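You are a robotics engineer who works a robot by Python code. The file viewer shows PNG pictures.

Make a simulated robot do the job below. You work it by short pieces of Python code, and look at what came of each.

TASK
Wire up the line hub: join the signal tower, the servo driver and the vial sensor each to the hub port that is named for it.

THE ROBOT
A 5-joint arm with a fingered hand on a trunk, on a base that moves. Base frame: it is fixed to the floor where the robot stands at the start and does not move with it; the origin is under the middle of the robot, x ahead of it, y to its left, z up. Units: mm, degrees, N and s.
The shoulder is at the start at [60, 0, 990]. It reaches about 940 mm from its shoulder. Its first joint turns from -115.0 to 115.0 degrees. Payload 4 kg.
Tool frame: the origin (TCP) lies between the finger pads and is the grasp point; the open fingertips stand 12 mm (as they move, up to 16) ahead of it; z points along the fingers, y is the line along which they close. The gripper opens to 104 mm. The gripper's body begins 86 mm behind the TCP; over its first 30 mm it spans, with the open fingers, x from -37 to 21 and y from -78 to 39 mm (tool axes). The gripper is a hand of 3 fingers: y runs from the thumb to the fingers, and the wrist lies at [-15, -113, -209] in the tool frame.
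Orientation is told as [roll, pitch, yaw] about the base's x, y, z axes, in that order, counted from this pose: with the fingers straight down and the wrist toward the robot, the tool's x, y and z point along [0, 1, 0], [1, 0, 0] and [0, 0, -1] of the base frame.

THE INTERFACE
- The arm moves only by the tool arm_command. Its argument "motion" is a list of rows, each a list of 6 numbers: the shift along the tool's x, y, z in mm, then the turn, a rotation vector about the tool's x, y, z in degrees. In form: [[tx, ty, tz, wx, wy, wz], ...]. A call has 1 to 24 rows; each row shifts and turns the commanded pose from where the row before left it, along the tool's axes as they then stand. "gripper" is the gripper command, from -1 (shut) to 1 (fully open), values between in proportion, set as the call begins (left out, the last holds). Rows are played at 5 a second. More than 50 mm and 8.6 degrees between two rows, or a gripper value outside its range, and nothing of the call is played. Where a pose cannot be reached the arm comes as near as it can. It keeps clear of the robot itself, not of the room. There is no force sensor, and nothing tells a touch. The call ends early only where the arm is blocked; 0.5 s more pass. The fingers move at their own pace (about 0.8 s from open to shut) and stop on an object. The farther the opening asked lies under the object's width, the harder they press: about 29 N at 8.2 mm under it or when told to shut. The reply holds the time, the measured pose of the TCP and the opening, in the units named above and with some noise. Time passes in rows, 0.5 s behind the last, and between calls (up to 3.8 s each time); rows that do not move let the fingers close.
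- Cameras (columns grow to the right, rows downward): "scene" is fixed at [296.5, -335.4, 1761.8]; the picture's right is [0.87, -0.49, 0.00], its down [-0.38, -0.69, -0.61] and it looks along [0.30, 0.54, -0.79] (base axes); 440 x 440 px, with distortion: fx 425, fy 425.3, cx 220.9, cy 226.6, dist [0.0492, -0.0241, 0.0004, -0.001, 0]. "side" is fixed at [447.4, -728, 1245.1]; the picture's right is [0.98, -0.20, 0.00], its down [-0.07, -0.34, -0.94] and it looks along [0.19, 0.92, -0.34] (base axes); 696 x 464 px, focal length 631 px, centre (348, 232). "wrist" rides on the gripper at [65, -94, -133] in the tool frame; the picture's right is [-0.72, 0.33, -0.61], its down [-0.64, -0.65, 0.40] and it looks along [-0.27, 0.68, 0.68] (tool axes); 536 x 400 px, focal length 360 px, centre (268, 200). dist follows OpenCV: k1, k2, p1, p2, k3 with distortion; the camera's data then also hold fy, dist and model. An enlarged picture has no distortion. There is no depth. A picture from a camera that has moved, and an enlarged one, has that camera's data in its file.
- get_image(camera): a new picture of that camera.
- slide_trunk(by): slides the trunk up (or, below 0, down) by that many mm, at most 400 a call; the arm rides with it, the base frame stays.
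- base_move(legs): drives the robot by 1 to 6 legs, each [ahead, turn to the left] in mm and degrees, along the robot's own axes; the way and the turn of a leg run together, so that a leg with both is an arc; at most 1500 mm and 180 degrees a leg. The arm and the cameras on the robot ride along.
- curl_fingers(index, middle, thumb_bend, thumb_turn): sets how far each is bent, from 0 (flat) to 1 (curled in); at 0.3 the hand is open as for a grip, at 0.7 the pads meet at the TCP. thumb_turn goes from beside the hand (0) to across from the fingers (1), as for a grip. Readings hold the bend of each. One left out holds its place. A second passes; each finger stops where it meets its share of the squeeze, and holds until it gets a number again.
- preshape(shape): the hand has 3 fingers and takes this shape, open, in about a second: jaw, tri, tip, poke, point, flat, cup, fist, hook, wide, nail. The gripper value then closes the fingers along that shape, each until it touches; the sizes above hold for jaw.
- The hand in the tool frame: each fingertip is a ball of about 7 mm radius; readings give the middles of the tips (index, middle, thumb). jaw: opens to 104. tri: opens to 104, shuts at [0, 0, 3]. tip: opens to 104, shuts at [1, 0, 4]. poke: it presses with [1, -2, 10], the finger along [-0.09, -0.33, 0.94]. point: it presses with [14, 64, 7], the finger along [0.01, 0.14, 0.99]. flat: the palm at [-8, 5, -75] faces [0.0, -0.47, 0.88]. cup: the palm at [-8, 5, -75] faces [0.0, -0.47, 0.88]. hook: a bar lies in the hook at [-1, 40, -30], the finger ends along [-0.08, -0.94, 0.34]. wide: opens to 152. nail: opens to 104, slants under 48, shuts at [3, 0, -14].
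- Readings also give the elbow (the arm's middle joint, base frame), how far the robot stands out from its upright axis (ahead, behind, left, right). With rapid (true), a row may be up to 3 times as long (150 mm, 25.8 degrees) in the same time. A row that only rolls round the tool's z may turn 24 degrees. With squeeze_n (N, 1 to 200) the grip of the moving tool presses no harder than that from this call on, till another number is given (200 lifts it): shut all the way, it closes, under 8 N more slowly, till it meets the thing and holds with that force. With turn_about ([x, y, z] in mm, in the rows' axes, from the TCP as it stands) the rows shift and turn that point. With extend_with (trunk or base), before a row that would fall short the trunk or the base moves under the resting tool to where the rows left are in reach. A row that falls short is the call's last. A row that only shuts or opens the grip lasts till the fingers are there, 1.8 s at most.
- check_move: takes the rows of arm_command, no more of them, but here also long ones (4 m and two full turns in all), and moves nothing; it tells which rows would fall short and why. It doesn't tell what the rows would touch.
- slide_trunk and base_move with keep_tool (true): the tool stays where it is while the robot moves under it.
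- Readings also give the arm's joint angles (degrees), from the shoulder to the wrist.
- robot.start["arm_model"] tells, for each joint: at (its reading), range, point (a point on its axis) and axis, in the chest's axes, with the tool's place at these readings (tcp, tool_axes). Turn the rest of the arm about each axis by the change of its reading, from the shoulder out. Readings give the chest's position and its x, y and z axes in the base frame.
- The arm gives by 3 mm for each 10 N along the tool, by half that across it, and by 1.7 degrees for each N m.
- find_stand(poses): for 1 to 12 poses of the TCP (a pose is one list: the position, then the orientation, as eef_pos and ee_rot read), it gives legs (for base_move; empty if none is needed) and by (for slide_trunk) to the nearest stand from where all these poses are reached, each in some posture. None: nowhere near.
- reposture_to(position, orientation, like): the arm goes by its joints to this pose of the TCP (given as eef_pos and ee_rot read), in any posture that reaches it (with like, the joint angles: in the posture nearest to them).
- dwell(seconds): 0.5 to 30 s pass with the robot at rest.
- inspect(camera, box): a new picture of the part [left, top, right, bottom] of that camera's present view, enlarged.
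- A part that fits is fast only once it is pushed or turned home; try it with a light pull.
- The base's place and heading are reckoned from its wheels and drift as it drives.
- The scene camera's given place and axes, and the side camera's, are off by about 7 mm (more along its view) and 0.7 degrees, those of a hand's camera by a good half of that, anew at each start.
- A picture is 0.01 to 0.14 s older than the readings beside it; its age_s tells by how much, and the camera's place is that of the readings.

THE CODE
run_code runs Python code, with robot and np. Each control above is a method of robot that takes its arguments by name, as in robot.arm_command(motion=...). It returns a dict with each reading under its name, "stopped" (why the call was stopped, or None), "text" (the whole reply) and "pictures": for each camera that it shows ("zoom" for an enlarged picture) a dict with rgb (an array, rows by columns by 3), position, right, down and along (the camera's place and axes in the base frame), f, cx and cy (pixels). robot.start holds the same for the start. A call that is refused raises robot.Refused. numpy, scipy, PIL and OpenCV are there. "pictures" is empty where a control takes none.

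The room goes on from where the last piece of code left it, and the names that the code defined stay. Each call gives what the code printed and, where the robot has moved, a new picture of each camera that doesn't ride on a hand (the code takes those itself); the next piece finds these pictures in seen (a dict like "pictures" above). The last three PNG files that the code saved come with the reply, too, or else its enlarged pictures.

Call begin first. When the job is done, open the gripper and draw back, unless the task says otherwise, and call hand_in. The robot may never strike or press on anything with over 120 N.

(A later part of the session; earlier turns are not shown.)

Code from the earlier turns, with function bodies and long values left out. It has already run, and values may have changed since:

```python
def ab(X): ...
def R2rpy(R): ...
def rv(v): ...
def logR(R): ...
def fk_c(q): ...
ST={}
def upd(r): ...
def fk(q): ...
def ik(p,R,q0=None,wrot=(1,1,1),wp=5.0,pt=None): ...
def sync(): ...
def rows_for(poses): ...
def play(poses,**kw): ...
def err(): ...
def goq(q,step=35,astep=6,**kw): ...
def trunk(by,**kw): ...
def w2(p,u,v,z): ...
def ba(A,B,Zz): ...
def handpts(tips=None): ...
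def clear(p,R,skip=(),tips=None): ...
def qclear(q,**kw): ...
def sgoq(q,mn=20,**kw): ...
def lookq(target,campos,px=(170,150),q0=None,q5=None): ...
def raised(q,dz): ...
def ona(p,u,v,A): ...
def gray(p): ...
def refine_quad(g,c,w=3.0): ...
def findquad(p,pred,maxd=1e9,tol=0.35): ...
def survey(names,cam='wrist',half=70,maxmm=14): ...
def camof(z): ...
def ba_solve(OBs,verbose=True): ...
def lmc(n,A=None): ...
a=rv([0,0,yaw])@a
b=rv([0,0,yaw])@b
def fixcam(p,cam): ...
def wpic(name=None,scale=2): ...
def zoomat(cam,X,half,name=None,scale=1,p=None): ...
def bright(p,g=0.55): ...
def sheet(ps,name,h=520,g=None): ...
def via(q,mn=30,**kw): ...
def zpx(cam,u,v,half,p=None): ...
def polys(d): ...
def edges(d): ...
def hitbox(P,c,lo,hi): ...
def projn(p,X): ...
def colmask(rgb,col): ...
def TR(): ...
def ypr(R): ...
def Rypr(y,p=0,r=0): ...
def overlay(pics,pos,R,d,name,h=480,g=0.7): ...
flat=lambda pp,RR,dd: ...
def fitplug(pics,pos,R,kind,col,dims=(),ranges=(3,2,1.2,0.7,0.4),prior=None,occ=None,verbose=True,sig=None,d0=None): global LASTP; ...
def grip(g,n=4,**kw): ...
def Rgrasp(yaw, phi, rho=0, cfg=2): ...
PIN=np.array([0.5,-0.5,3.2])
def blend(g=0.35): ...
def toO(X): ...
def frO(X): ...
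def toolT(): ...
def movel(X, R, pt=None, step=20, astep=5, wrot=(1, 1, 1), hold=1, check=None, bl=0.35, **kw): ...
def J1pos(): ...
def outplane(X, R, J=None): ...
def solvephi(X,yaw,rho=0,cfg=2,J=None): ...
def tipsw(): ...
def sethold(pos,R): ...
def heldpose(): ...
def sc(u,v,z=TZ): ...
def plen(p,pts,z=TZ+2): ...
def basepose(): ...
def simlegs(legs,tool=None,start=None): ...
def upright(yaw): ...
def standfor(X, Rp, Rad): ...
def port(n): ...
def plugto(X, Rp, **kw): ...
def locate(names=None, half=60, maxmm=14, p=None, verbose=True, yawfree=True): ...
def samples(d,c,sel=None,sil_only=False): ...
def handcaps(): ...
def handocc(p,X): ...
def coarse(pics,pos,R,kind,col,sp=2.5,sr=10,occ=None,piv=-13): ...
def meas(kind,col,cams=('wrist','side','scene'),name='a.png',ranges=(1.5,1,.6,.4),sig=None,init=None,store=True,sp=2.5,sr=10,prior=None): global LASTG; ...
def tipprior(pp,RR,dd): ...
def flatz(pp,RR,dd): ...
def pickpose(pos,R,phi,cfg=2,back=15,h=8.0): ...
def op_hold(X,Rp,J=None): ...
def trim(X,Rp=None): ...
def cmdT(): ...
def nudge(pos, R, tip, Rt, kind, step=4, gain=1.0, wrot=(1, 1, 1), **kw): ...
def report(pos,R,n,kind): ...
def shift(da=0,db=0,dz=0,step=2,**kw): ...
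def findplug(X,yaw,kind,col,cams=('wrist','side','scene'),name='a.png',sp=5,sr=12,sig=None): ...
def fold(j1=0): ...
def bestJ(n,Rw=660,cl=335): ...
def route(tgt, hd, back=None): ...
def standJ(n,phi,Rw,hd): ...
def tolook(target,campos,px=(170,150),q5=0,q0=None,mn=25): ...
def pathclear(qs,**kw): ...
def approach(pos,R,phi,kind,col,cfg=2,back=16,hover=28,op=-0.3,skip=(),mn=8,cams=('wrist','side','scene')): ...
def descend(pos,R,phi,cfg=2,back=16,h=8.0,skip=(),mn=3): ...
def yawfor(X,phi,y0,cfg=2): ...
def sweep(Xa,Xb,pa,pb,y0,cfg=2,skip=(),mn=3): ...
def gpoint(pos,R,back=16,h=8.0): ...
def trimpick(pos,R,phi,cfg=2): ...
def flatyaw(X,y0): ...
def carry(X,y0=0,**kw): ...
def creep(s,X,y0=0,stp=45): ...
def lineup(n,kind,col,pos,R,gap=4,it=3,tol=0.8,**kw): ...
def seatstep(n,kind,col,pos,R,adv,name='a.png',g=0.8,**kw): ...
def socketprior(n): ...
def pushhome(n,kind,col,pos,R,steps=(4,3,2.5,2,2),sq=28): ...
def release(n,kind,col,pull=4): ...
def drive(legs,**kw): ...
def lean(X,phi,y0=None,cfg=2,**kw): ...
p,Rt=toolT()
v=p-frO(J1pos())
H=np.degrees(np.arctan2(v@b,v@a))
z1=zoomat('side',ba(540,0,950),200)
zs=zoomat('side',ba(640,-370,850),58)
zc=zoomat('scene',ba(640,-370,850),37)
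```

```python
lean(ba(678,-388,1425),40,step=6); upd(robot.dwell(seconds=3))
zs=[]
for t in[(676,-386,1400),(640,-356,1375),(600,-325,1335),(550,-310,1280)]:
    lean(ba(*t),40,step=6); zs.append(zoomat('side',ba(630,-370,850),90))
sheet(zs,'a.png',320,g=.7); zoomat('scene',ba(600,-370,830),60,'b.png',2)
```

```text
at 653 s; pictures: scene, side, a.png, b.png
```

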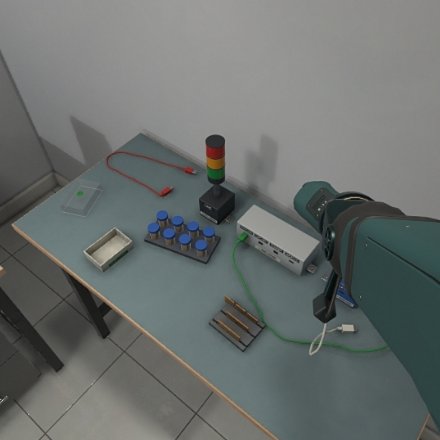

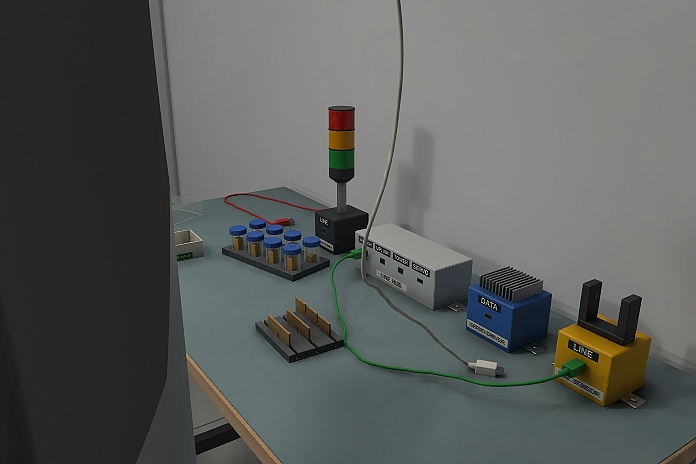

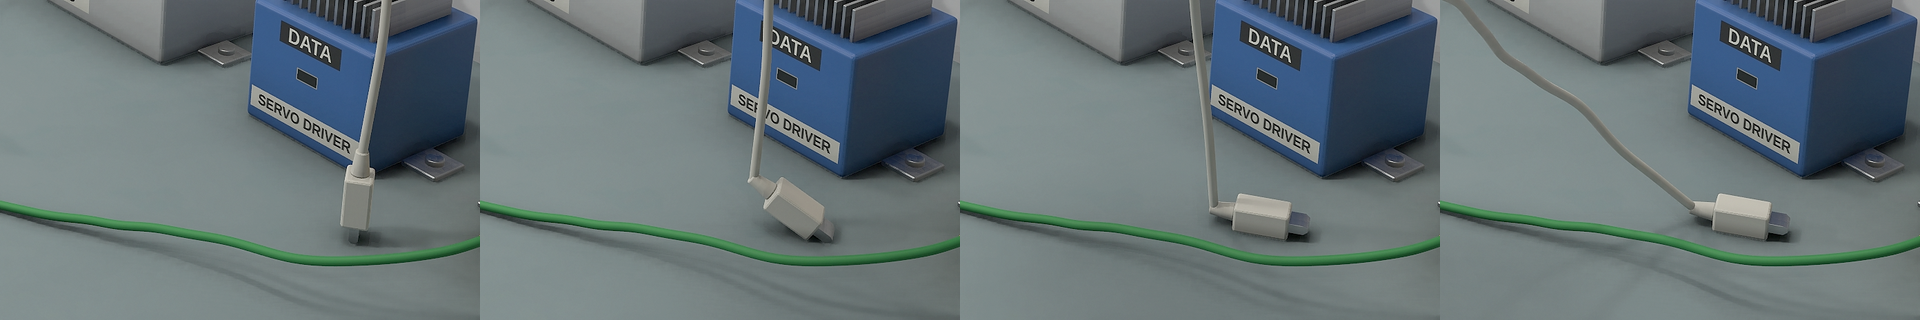

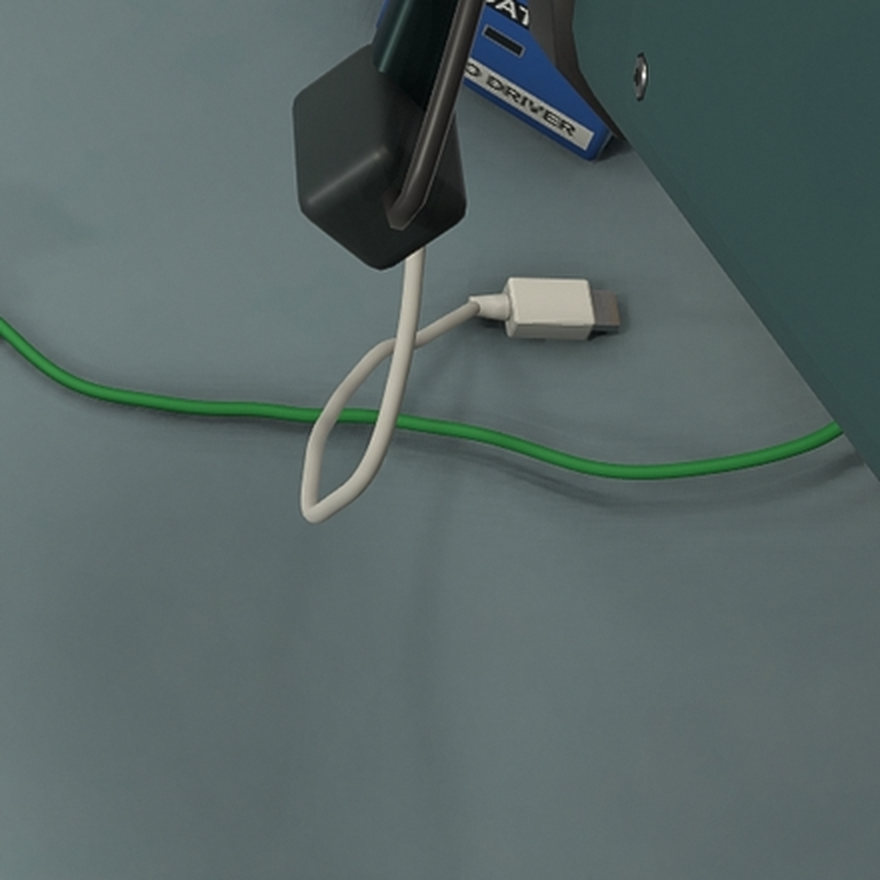

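```python
zs=[]
lean(ba(550,-400,1230),40,step=8); trunk(-100); zs.append(zoomat('side',ba(560,-400,900),160))
lean(ba(570,-470,1080),35,step=8); trunk(-70); zs.append(zoomat('side',ba(560,-400,900),160))
lean(ba(600,-510,940),20,step=8); zs.append(zoomat('side',ba(560,-400,900),160))
sheet(zs,'a.png',420,g=.7); print(ST['q'],ST['cp']); wpic('b.png')
```

```text
[ 78.   42.4 106.9 -10.8 -30.7] [ 276.6 -624.9 1203.7]
at 669 s; pictures: scene, side, a.png, b.png
```

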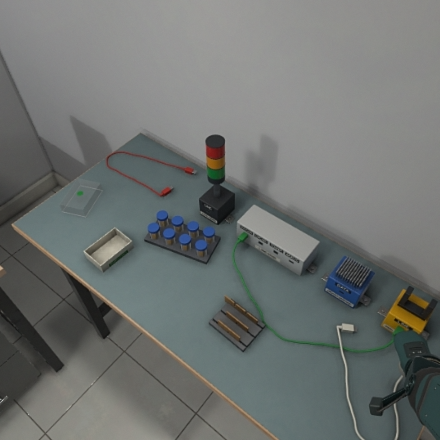

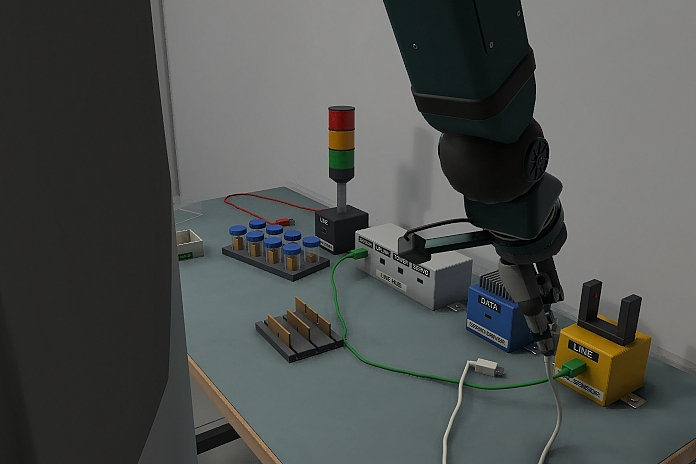

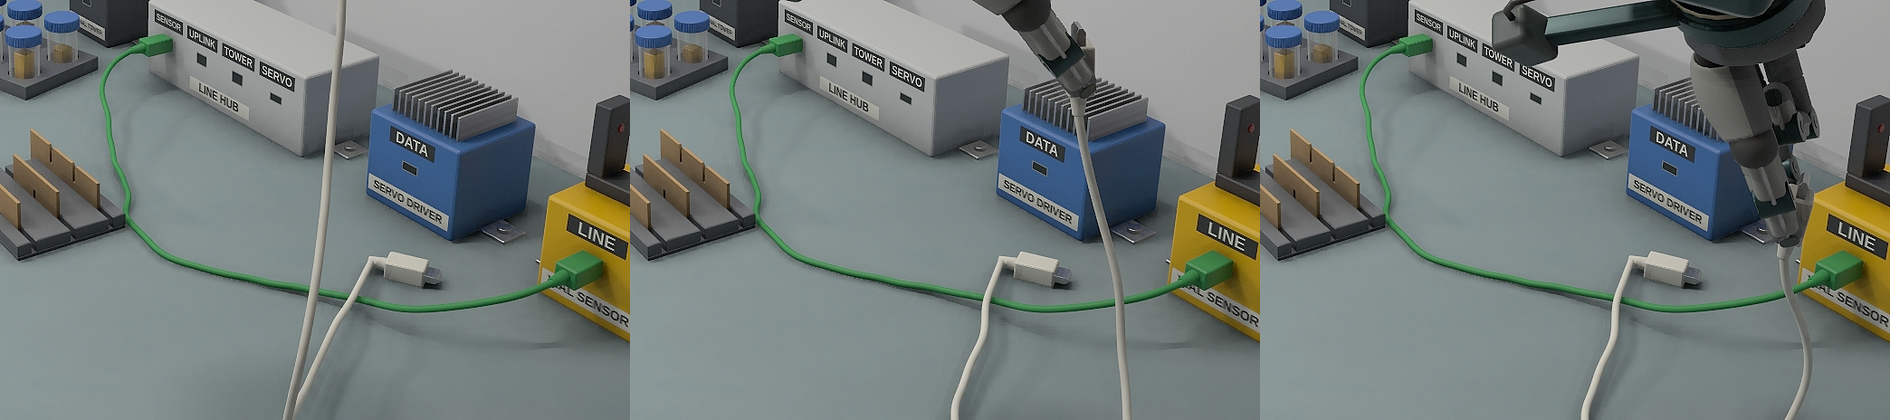

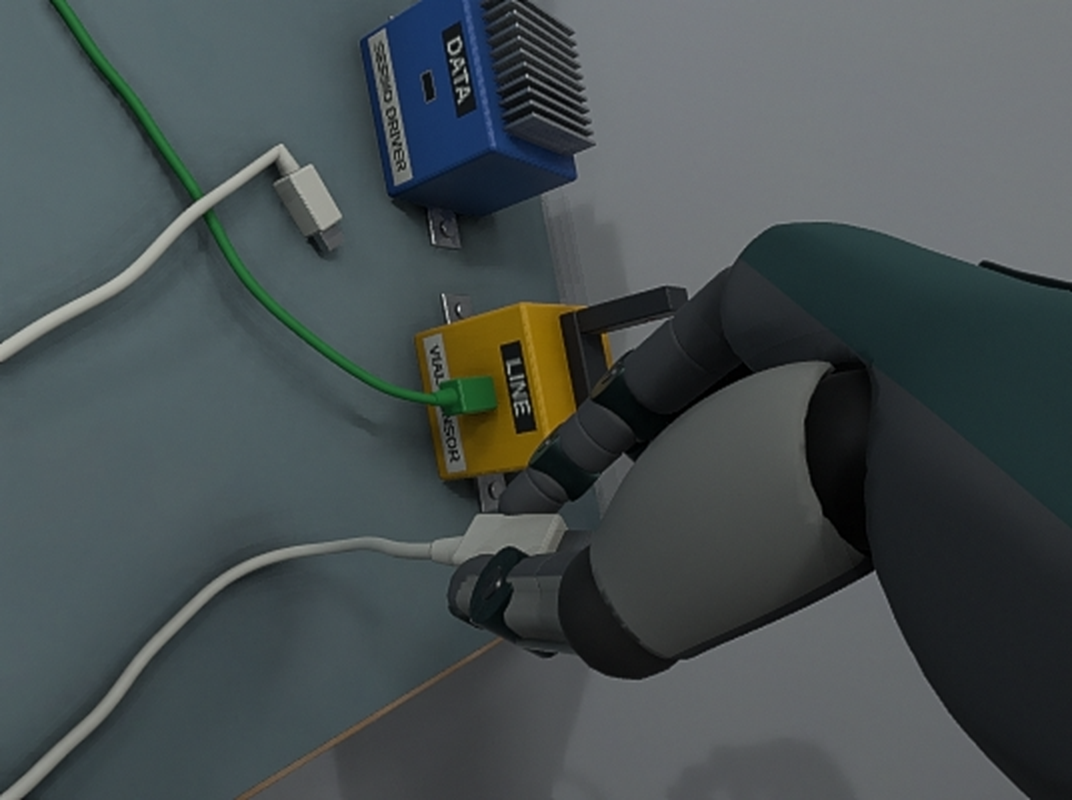

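```python
locate(['pservo'])
p,Rt=toolT(); Rp=Rt@Rgrasp(0,-58).T@Rypr(0); pos0=p+Rt@PIN+Rp[:,0]*15
pos,R=meas('D','w',init=(pos0,Rp),prior=tipprior,sr=10)
lean(ba(625,-505,870),0,step=8)
print(ypr(heldpose()[1]))
zoomat('side',ba(600,-480,830),110,'b.png'); wpic('c.png')
```

```text
locate ['pservo'] shift [ 1.75  2.06 -0.  ] yaw -0.13 res [0.99]
fit [ 597.1  -514.38  954.91] ypr [  50.4   -87.04 -105.43] n [36, 60] inl 0.97 sd [0.52 0.62 0.59 0.89 0.39 0.77] sh [ 0.26 -0.55  0.03  0.05] {}
 in hand [ -7.74  -2.79 -11.37] tilt [-0.72 70.95 -4.01] tips in plug [-16.76  13.21   4.36 -17.46 -12.68   3.91]
[-69.26 -70.62 -11.3 ]
at 677 s; pictures: scene, side, a.png, b.png, c.png
```

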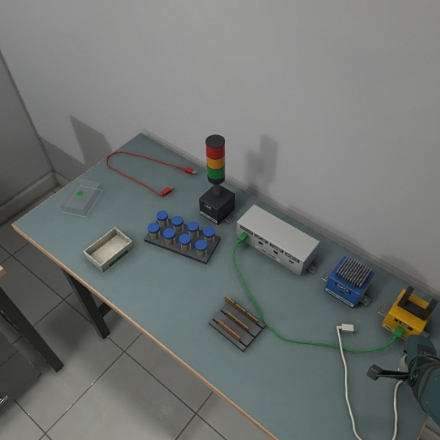

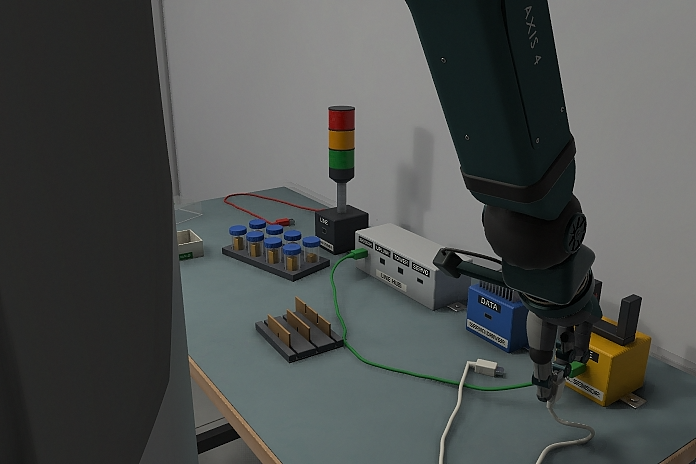

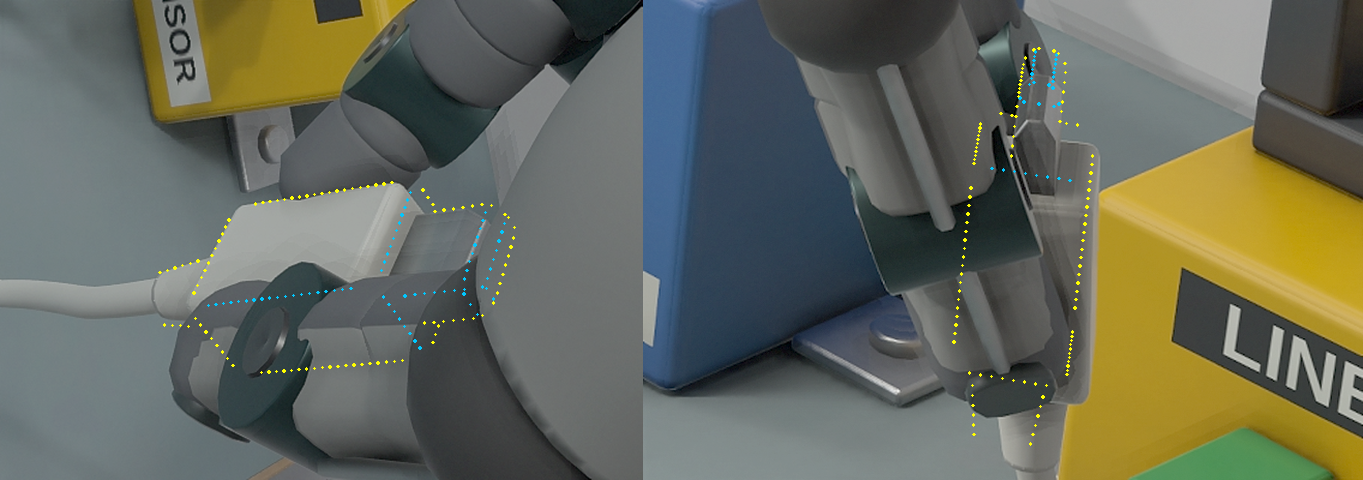

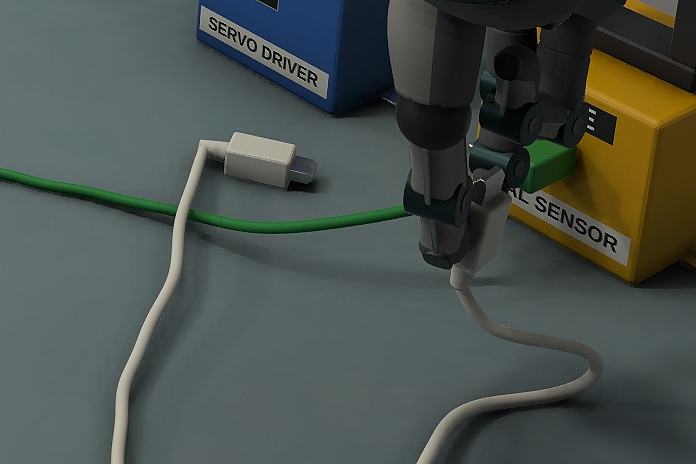

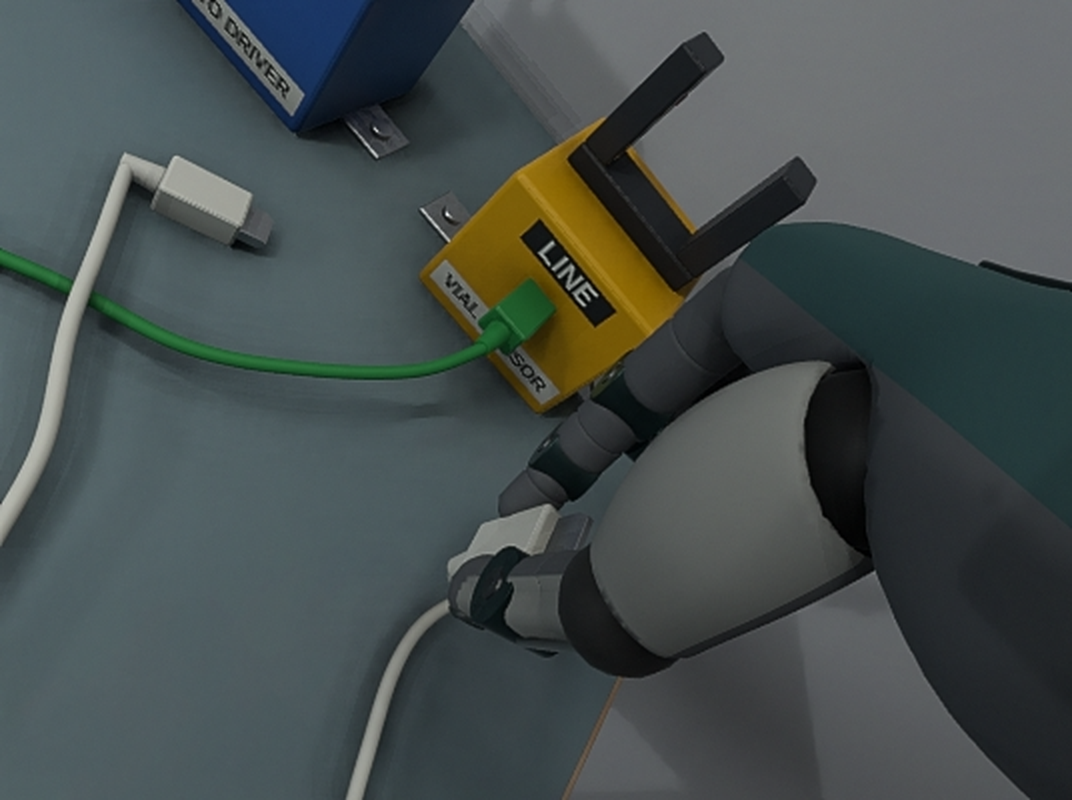

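```python
lean(ba(600,-485,865),38,step=6)
lean(ba(590,-470,835),42,step=5,check=(10,('table',)))
z1=zoomat('side',ba(590,-470,830),90)
grip(-0.3,n=5); upd(robot.dwell(seconds=1))
z2=zoomat('side',ba(590,-470,830),90); sheet([z1,z2],'a.png',520,g=.7)
shift(0,0,90,step=20)
movel(ba(470,-380,1060),upright(30),check=(20,())); wpic('b.png')
```

```text
at 690 s; pictures: scene, side, a.png, b.png
```

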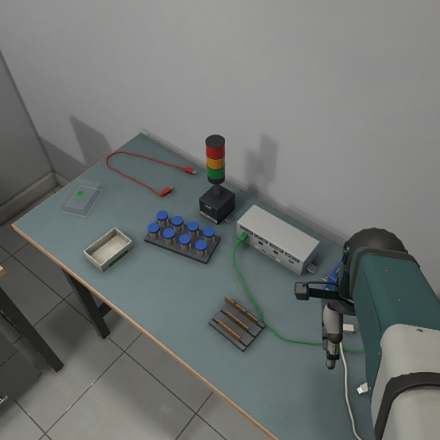

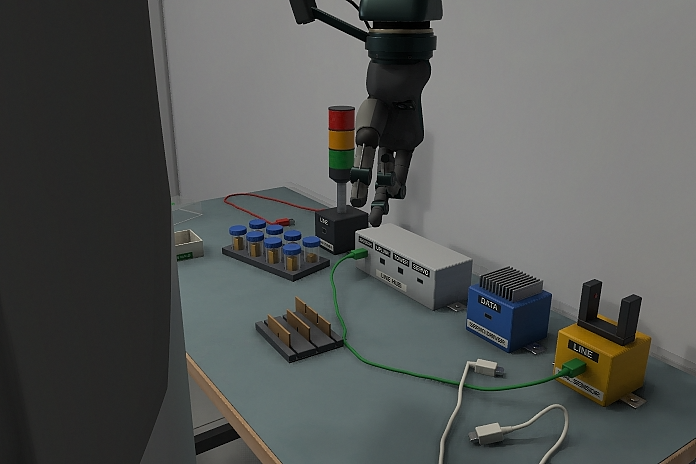

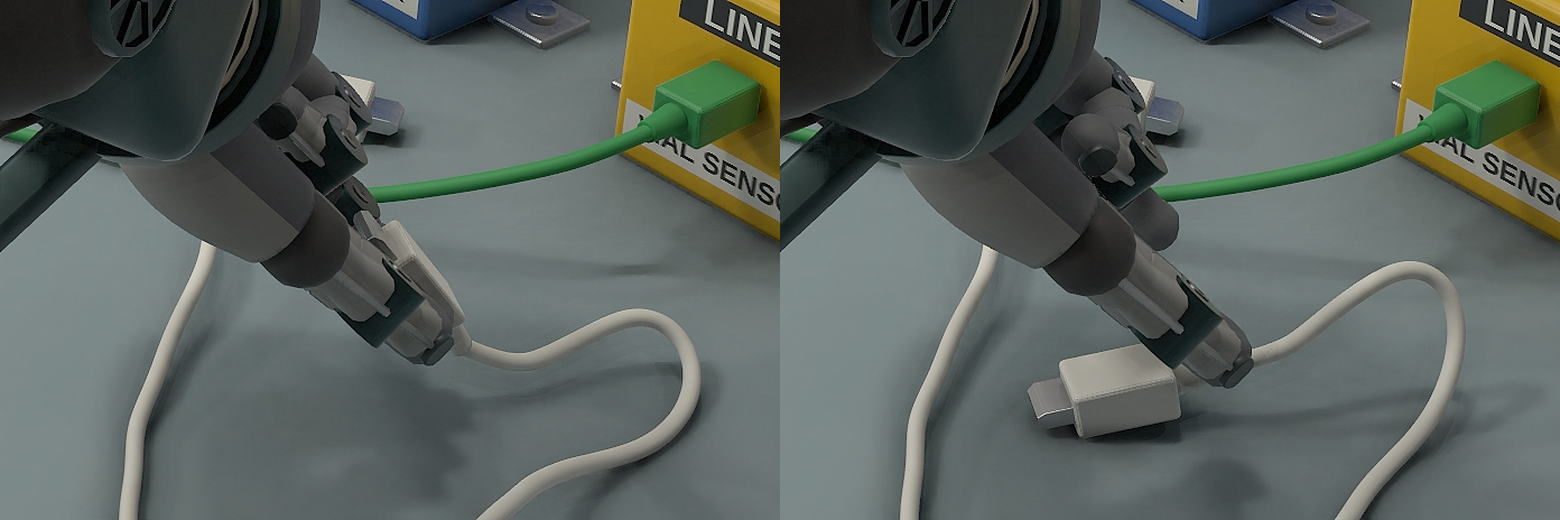

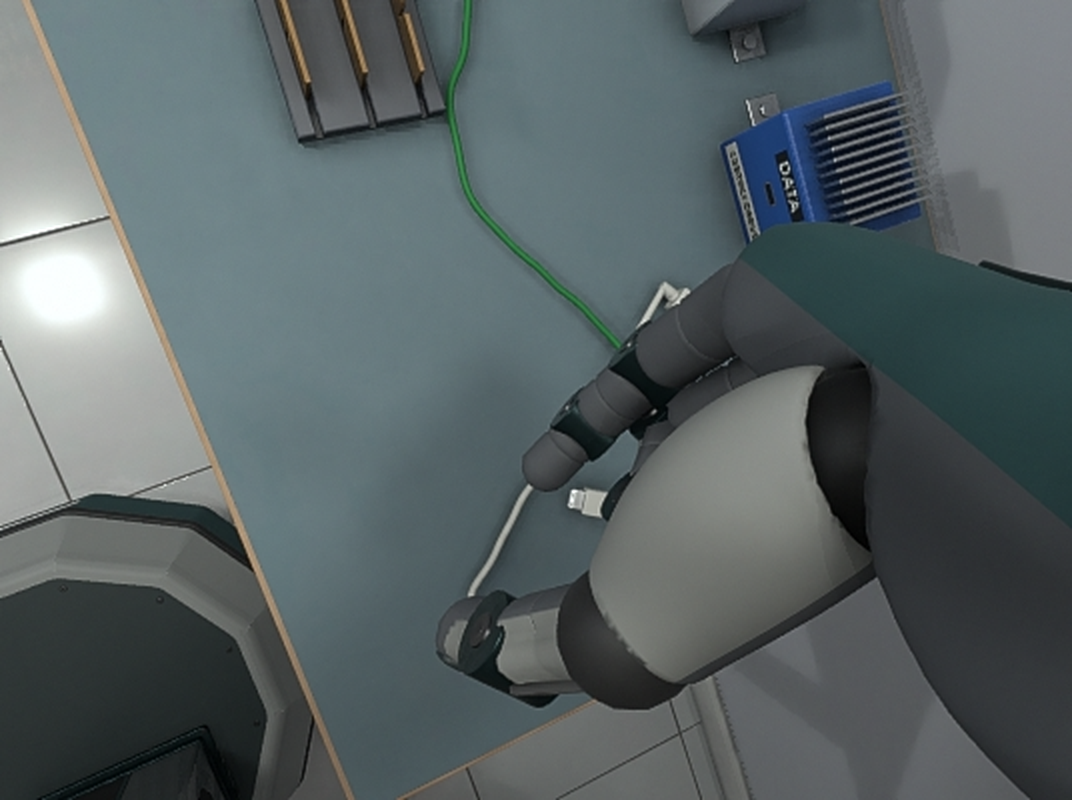

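```python
w2_=findplug(ba(660,-385,0),-55,'D','w',cams=('side',),sp=5,sr=8,name=None)
w1=findplug(ba(545,-450,0),155,'D','w',cams=('side',),sp=6,sr=10,name='b.png')
fold(0)
drive([(380,0)]); sync(); goq([-20,5,118,57,0]); drive([(0,-180-(basepose()[2]-90))]); 
X=ba(560,-300,960); sync(); goq([-90,10,115,40,0]); lean(X,25); locate(); wpic('a.png')
```

```text
fit [ 679.   -383.23  807.22] ypr [-58.03  -0.15  -0.23] n [124] inl 0.88 sd [0.61 0.99 0.49 0.74 0.64 1.01] sh [ 0.   -0.02] {}
fit [ 551.02 -447.76  807.23] ypr [161.68  -0.23   0.03] n [22] inl 0.82 sd [0.64 0.99 0.5  1.4  1.3  2.16] sh [ 0.   -0.01] {}
fold clear (246.4, 'tip0', 'table')
base [  17.26 -315.63   89.81] q [  0.5   4.7 117.3  58.   -0.3] tool [   6.05   93.55 1147.7 ]
base [  14.41 -317.96  -89.69] q [-20.2   5.2 118.   56.8   0.5] tool [ 154.05 -698.95 1140.2 ]
locate ['pUPLINK', 'pTOWER', 'pSERVO', 'lUPLINK', 'lTOWER', 'lSERVO', 'pservo'] shift [ 5.1  -8.42  0.22] yaw -0.46 res [0.12 0.27 1.19 0.09 0.16 0.25 0.7 ]
at 713 s; pictures: scene, side, b.png, a.png
```

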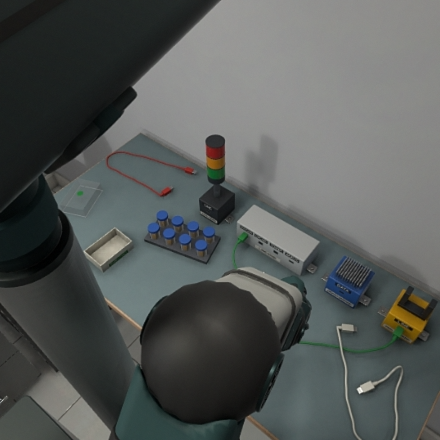

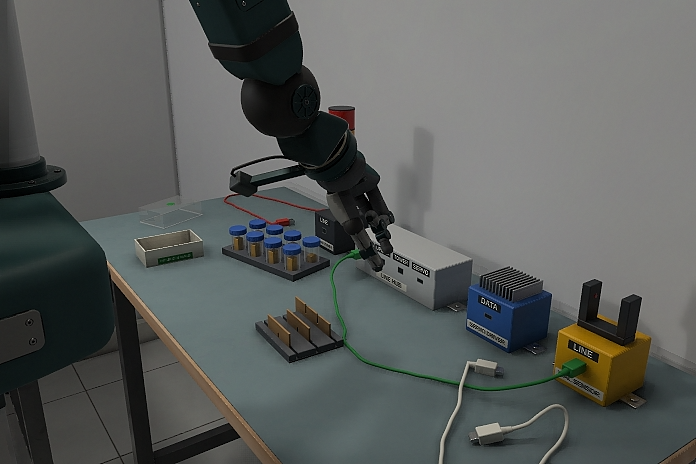

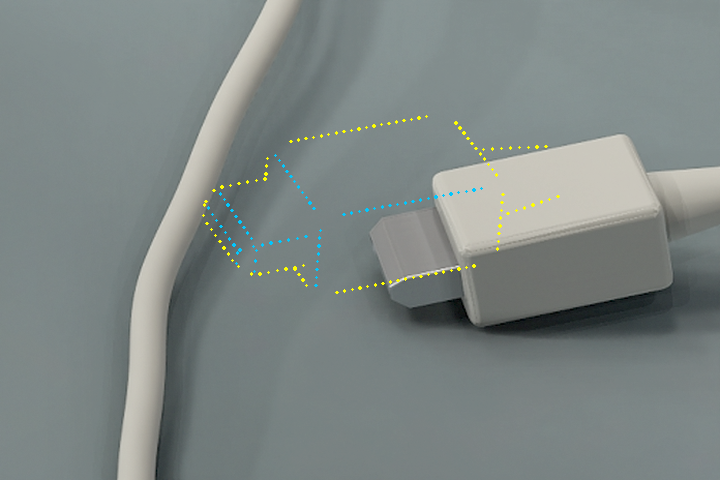

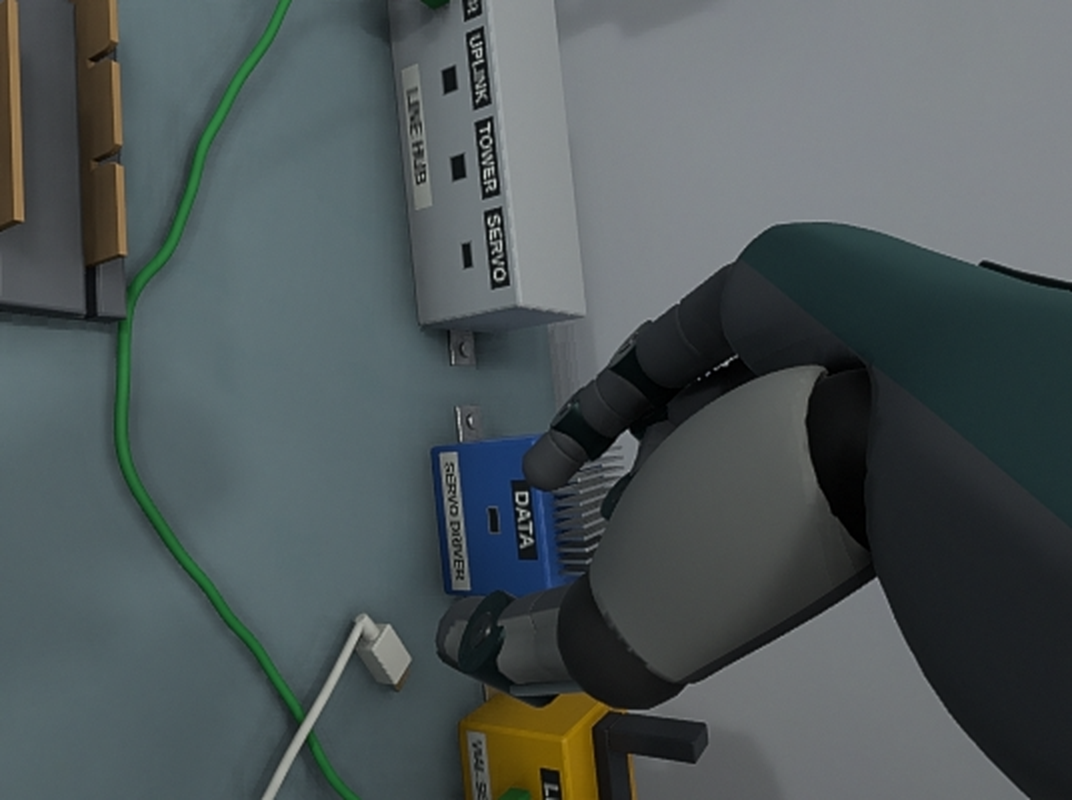

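```python
s=trimpick(*w2_,39); print(s); drive([(s,0)]); trunk(-50)
lean(ba(560,-300,960),30); locate()
pos,R=approach(*w2_,39,'D','w',back=17)
ph=solvephi(gpoint(pos,R),ypr(R)[0]); print(ph)
Xg,Rg=descend(pos,R,ph,back=17)
r=grip(-1,n=8,squeeze_n=14); print(r['finger_gap'],r['fingertips'])
movel(Xg+[0,0,40],Rg,step=8); upd(robot.dwell(seconds=2))
pos,R=meas('D','w',name='b.png',prior=tipprior)
```

```text
-116.27558088317802
base [  10.5  -199.09  -89.13] q [-98.7  34.5 119.4 -17.8 -37.6] tool [ 555.68 -173.07  964.6 ]
locate ['pTOWER', 'pSERVO', 'lTOWER', 'lSERVO', 'pservo'] shift [-1.8   1.13 -0.85] yaw 0.24 res [0.2  1.22 0.21 0.24 0.74]
skew -0.2
fit [ 677.36 -383.16  807.76] ypr [-57.3    1.35   0.63] n [114] inl 0.96 sd [0.71 0.12 0.37 0.87 0.42 0.47] sh [-0. -0.] {}
40.572305612764495
skew 0.1
tips [ 693.15 -355.56  807.83  648.05 -382.87  808.86] (array([ 0.9,  0.2, -0.6]), array([-0., -0., -0.]))
8.8 [[0.5, 11.7, 5.8], [-9.1, -3.5, -55.7], [-0.1, -13.9, 2.5]]
fit [ 676.16 -382.73  847.62] ypr [-58.35   0.95   0.15] n [36, 66, 99] inl 0.97 sd [0.38 0.39 0.5  0.77 0.55 0.61] sh [-0.41  0.28  0.2  -0.01 -0.2  -0.13] {}
 in hand [-11.81  -1.85  15.1 ] tilt [ -1.22 -41.55   0.22] tips in plug [-15.63  13.26  -1.24 -16.88 -12.36   1.7 ]
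at 729 s; pictures: scene, side, a.png, b.png
```

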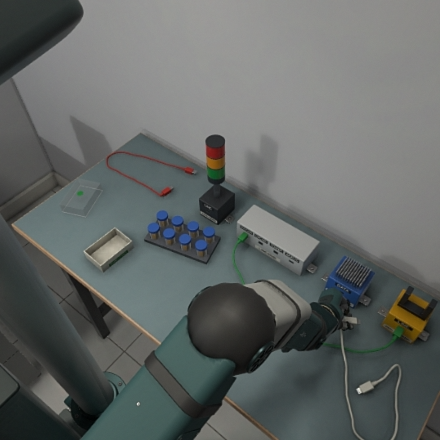

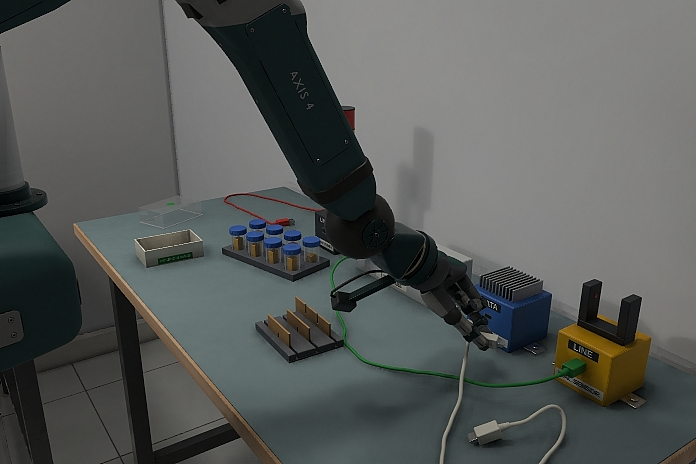

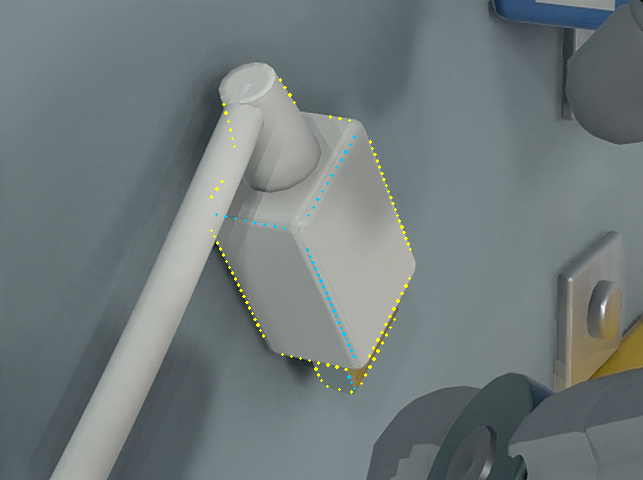

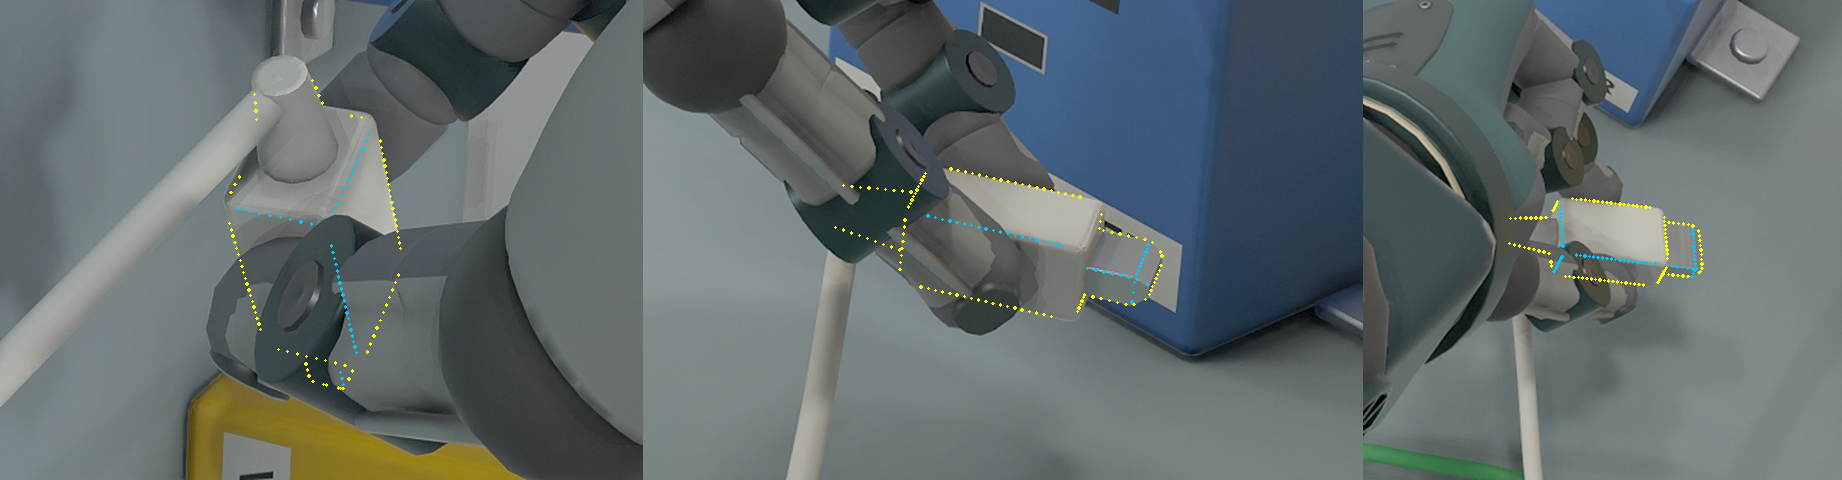

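```python
carry(ba(640,-400,890),-58,check=(10,()))
movel(ba(570,-450,900),upright(15),step=12,astep=4,check=(15,())); print(ST['q'])
for Rad in(600,640): standfor(port('SERVO')-a*5,Rypr(0),Rad)
P=basepose(); legs=[(0,-90-P[2]),(P[1]+585,0),(400*np.radians(40),40)]; simlegs(legs,tool=(570,-450))
drive(legs,keep_tool=True)
```

```text
[-70.7  59.2  63.1  58.  -33.8]
gamma 49.6 J1 [ 190.47 -746.53] wrist [ 579.   -289.32 1011.46]
gamma 49.6 J1 [ 164.57 -777.01] wrist [ 579.   -289.32 1011.46]
end [ 105.88 -842.12  -50.  ] min dist {'tabletop': 353, 'legR': 405} J1 70..109 R 558..612
base [ 111.24 -842.36  -49.27] q [-92.6  59.6  62.2  58.3  27.7] tool [ 570.29 -445.68  902.7 ]
at 749 s; pictures: scene, side
```

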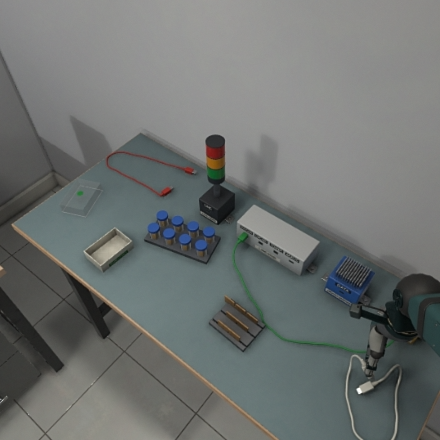

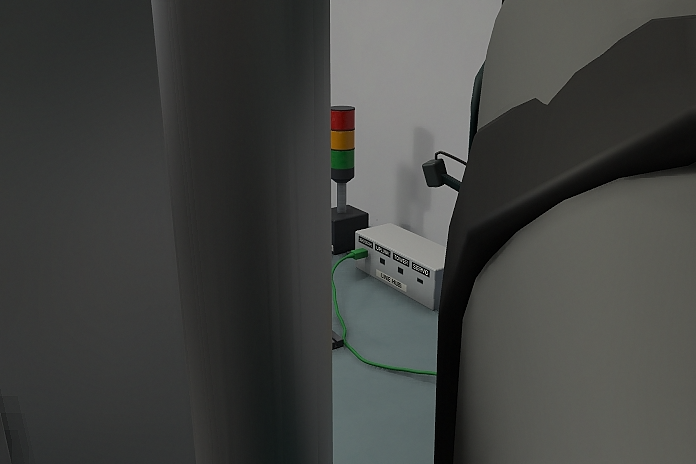

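```python
legs=[(-150,0),(0,50),(42,0)]; simlegs(legs,tool=(570,-450)); drive(legs,keep_tool=True)
movel(ba(620,-390,900),Rgrasp(yawfor(ba(620,-390,900),41,-15),41),step=12,astep=4,check=(15,()))
carry(ba(660,-280,890),-8,check=(10,()),step=12)
locate(); pos,R=meas('D','w',prior=tipprior); print(op_hold(port('SERVO')-a*5,Rypr(0))); wpic('b.png')
```

```text
end [  55.36 -728.15    0.73] min dist {'tabletop': 338, 'legR': 395} J1 29..95 R 533..611
base [  51.12 -725.13    1.23] q [-27.7  48.6  83.9  47.7  13.3] tool [ 568.54 -445.22  901.7 ]
locate ['pUPLINK', 'pTOWER', 'pSERVO', 'lSENSOR', 'lUPLINK', 'pservo', 'ptower'] shift [-3.88  3.76 -0.83] yaw 0.23 res [0.22 0.35 1.23 0.26 0.29 1.37 0.53]
fit [ 663.39 -284.2   889.2 ] ypr [-5.89  2.33  0.04] n [40, 62, 42] inl 0.94 sd [0.4  0.49 0.52 0.96 0.38 0.73] sh [ 0.42  0.35 -0.04  0.06 -0.12 -0.04] {}
 in hand [-10.63  -1.32  16.14] tilt [  0.84 -43.63   0.4 ] tips in plug [-15.83  13.43   0.26 -17.27 -12.24   2.67]
1.7686259348355067
at 769 s; pictures: scene, side, a.png, b.png
```

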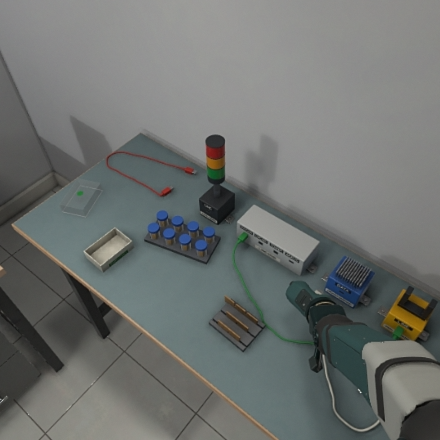

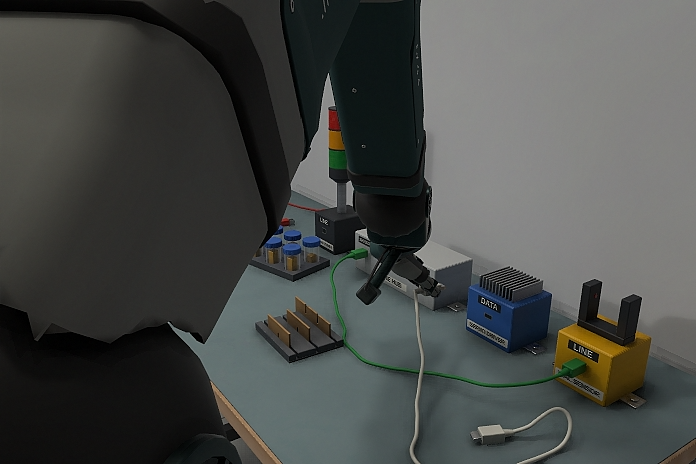

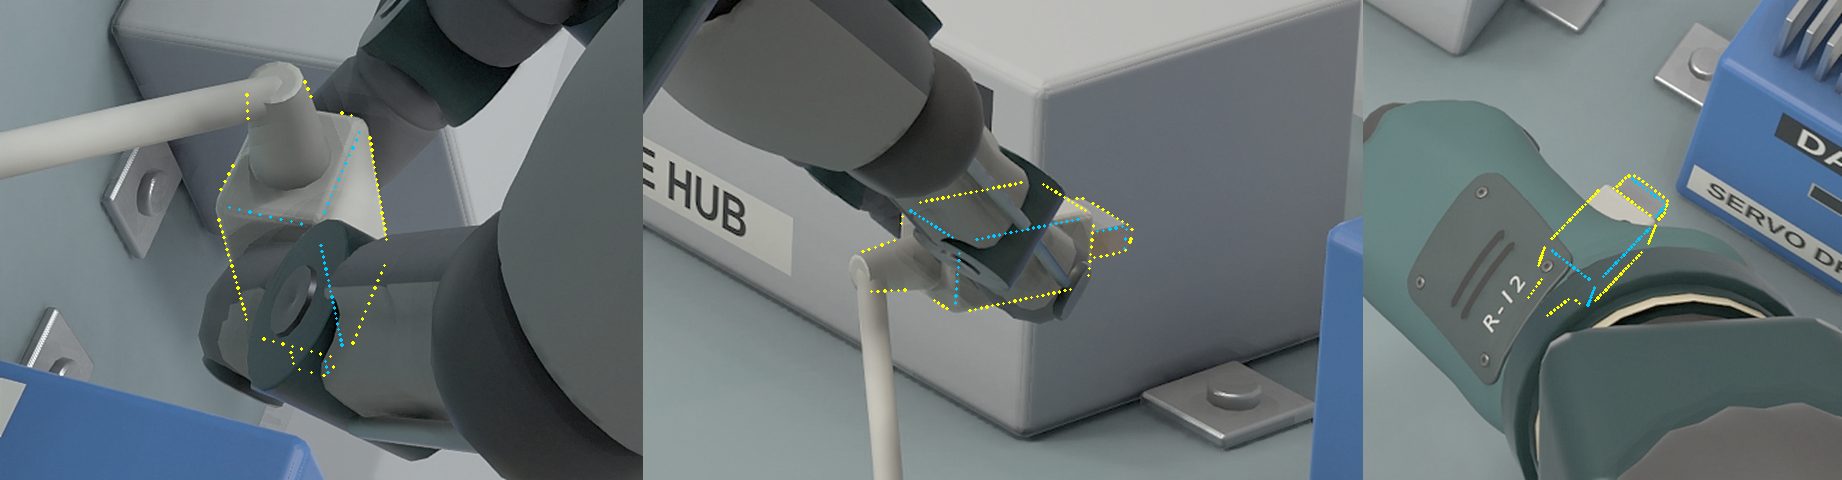

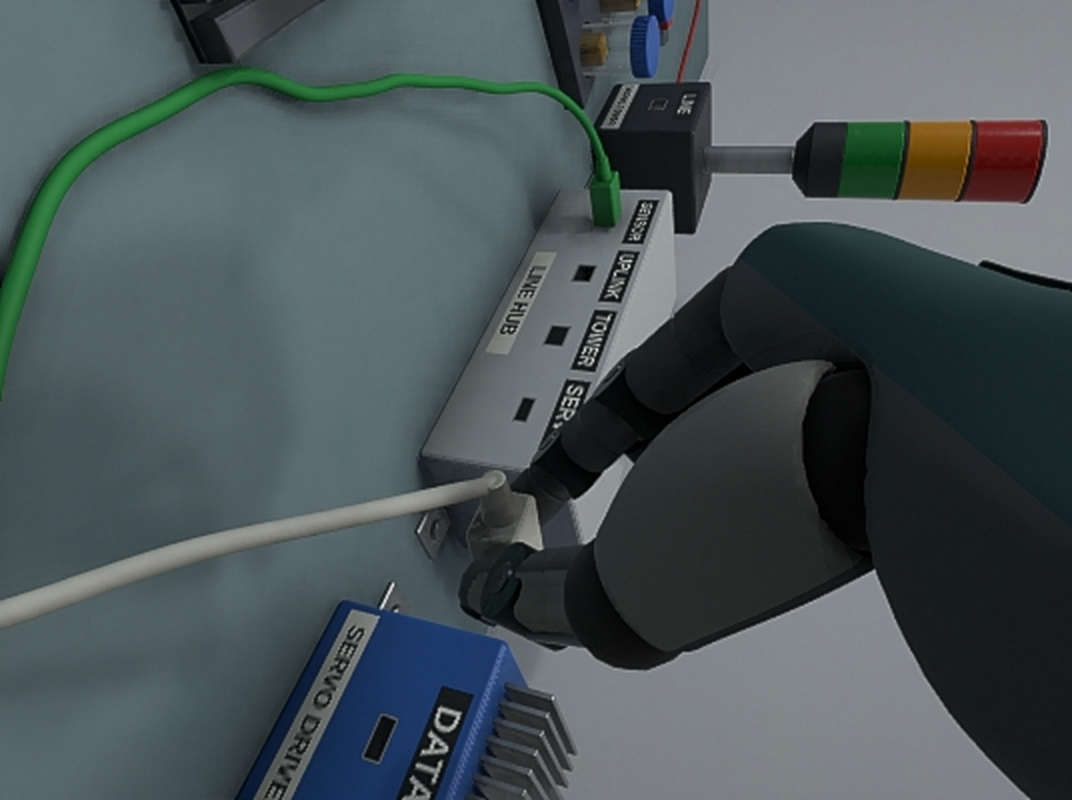

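```python
carry(ba(690,-185,870),0,check=(8,()),step=12)
plugto(port('SERVO')-a*22,Rypr(0),step=8,check=(6,()))
locate()
pos,R=meas('D','w',sr=3,sp=1.2,prior=tipprior); report(pos,R,'SERVO','D'); print(ST['q'])
zoomat('side',port('SERVO')-a*10,16,'b.png')
```

```text
locate ['ptower'] shift [-0.26  0.04  0.6 ] yaw -0.16 res [0.23]
fit [ 705.42 -176.78  841.84] ypr [-0.74 -0.18 -2.57] n [48, 59, 23] inl 0.90 sd [0.4  0.55 0.53 1.06 0.46 0.79] sh [-0.43 -0.38 -0.15 -0.01  0.09 -0.12] {}
 in hand [-8.99 -1.41 14.03] tilt [  2.78 -43.65  -2.86] tips in plug [-13.27  13.39   0.39 -14.57 -12.36   1.74]
  tip-port (a,b,z) [-13.18  -1.51   0.74]  face gap 22.8 ypr [-0.74 -0.18 -2.57]
[-44.3  72.7  59.6  -6.8 -58.4]
at 774 s; pictures: scene, side, a.png, b.png
```

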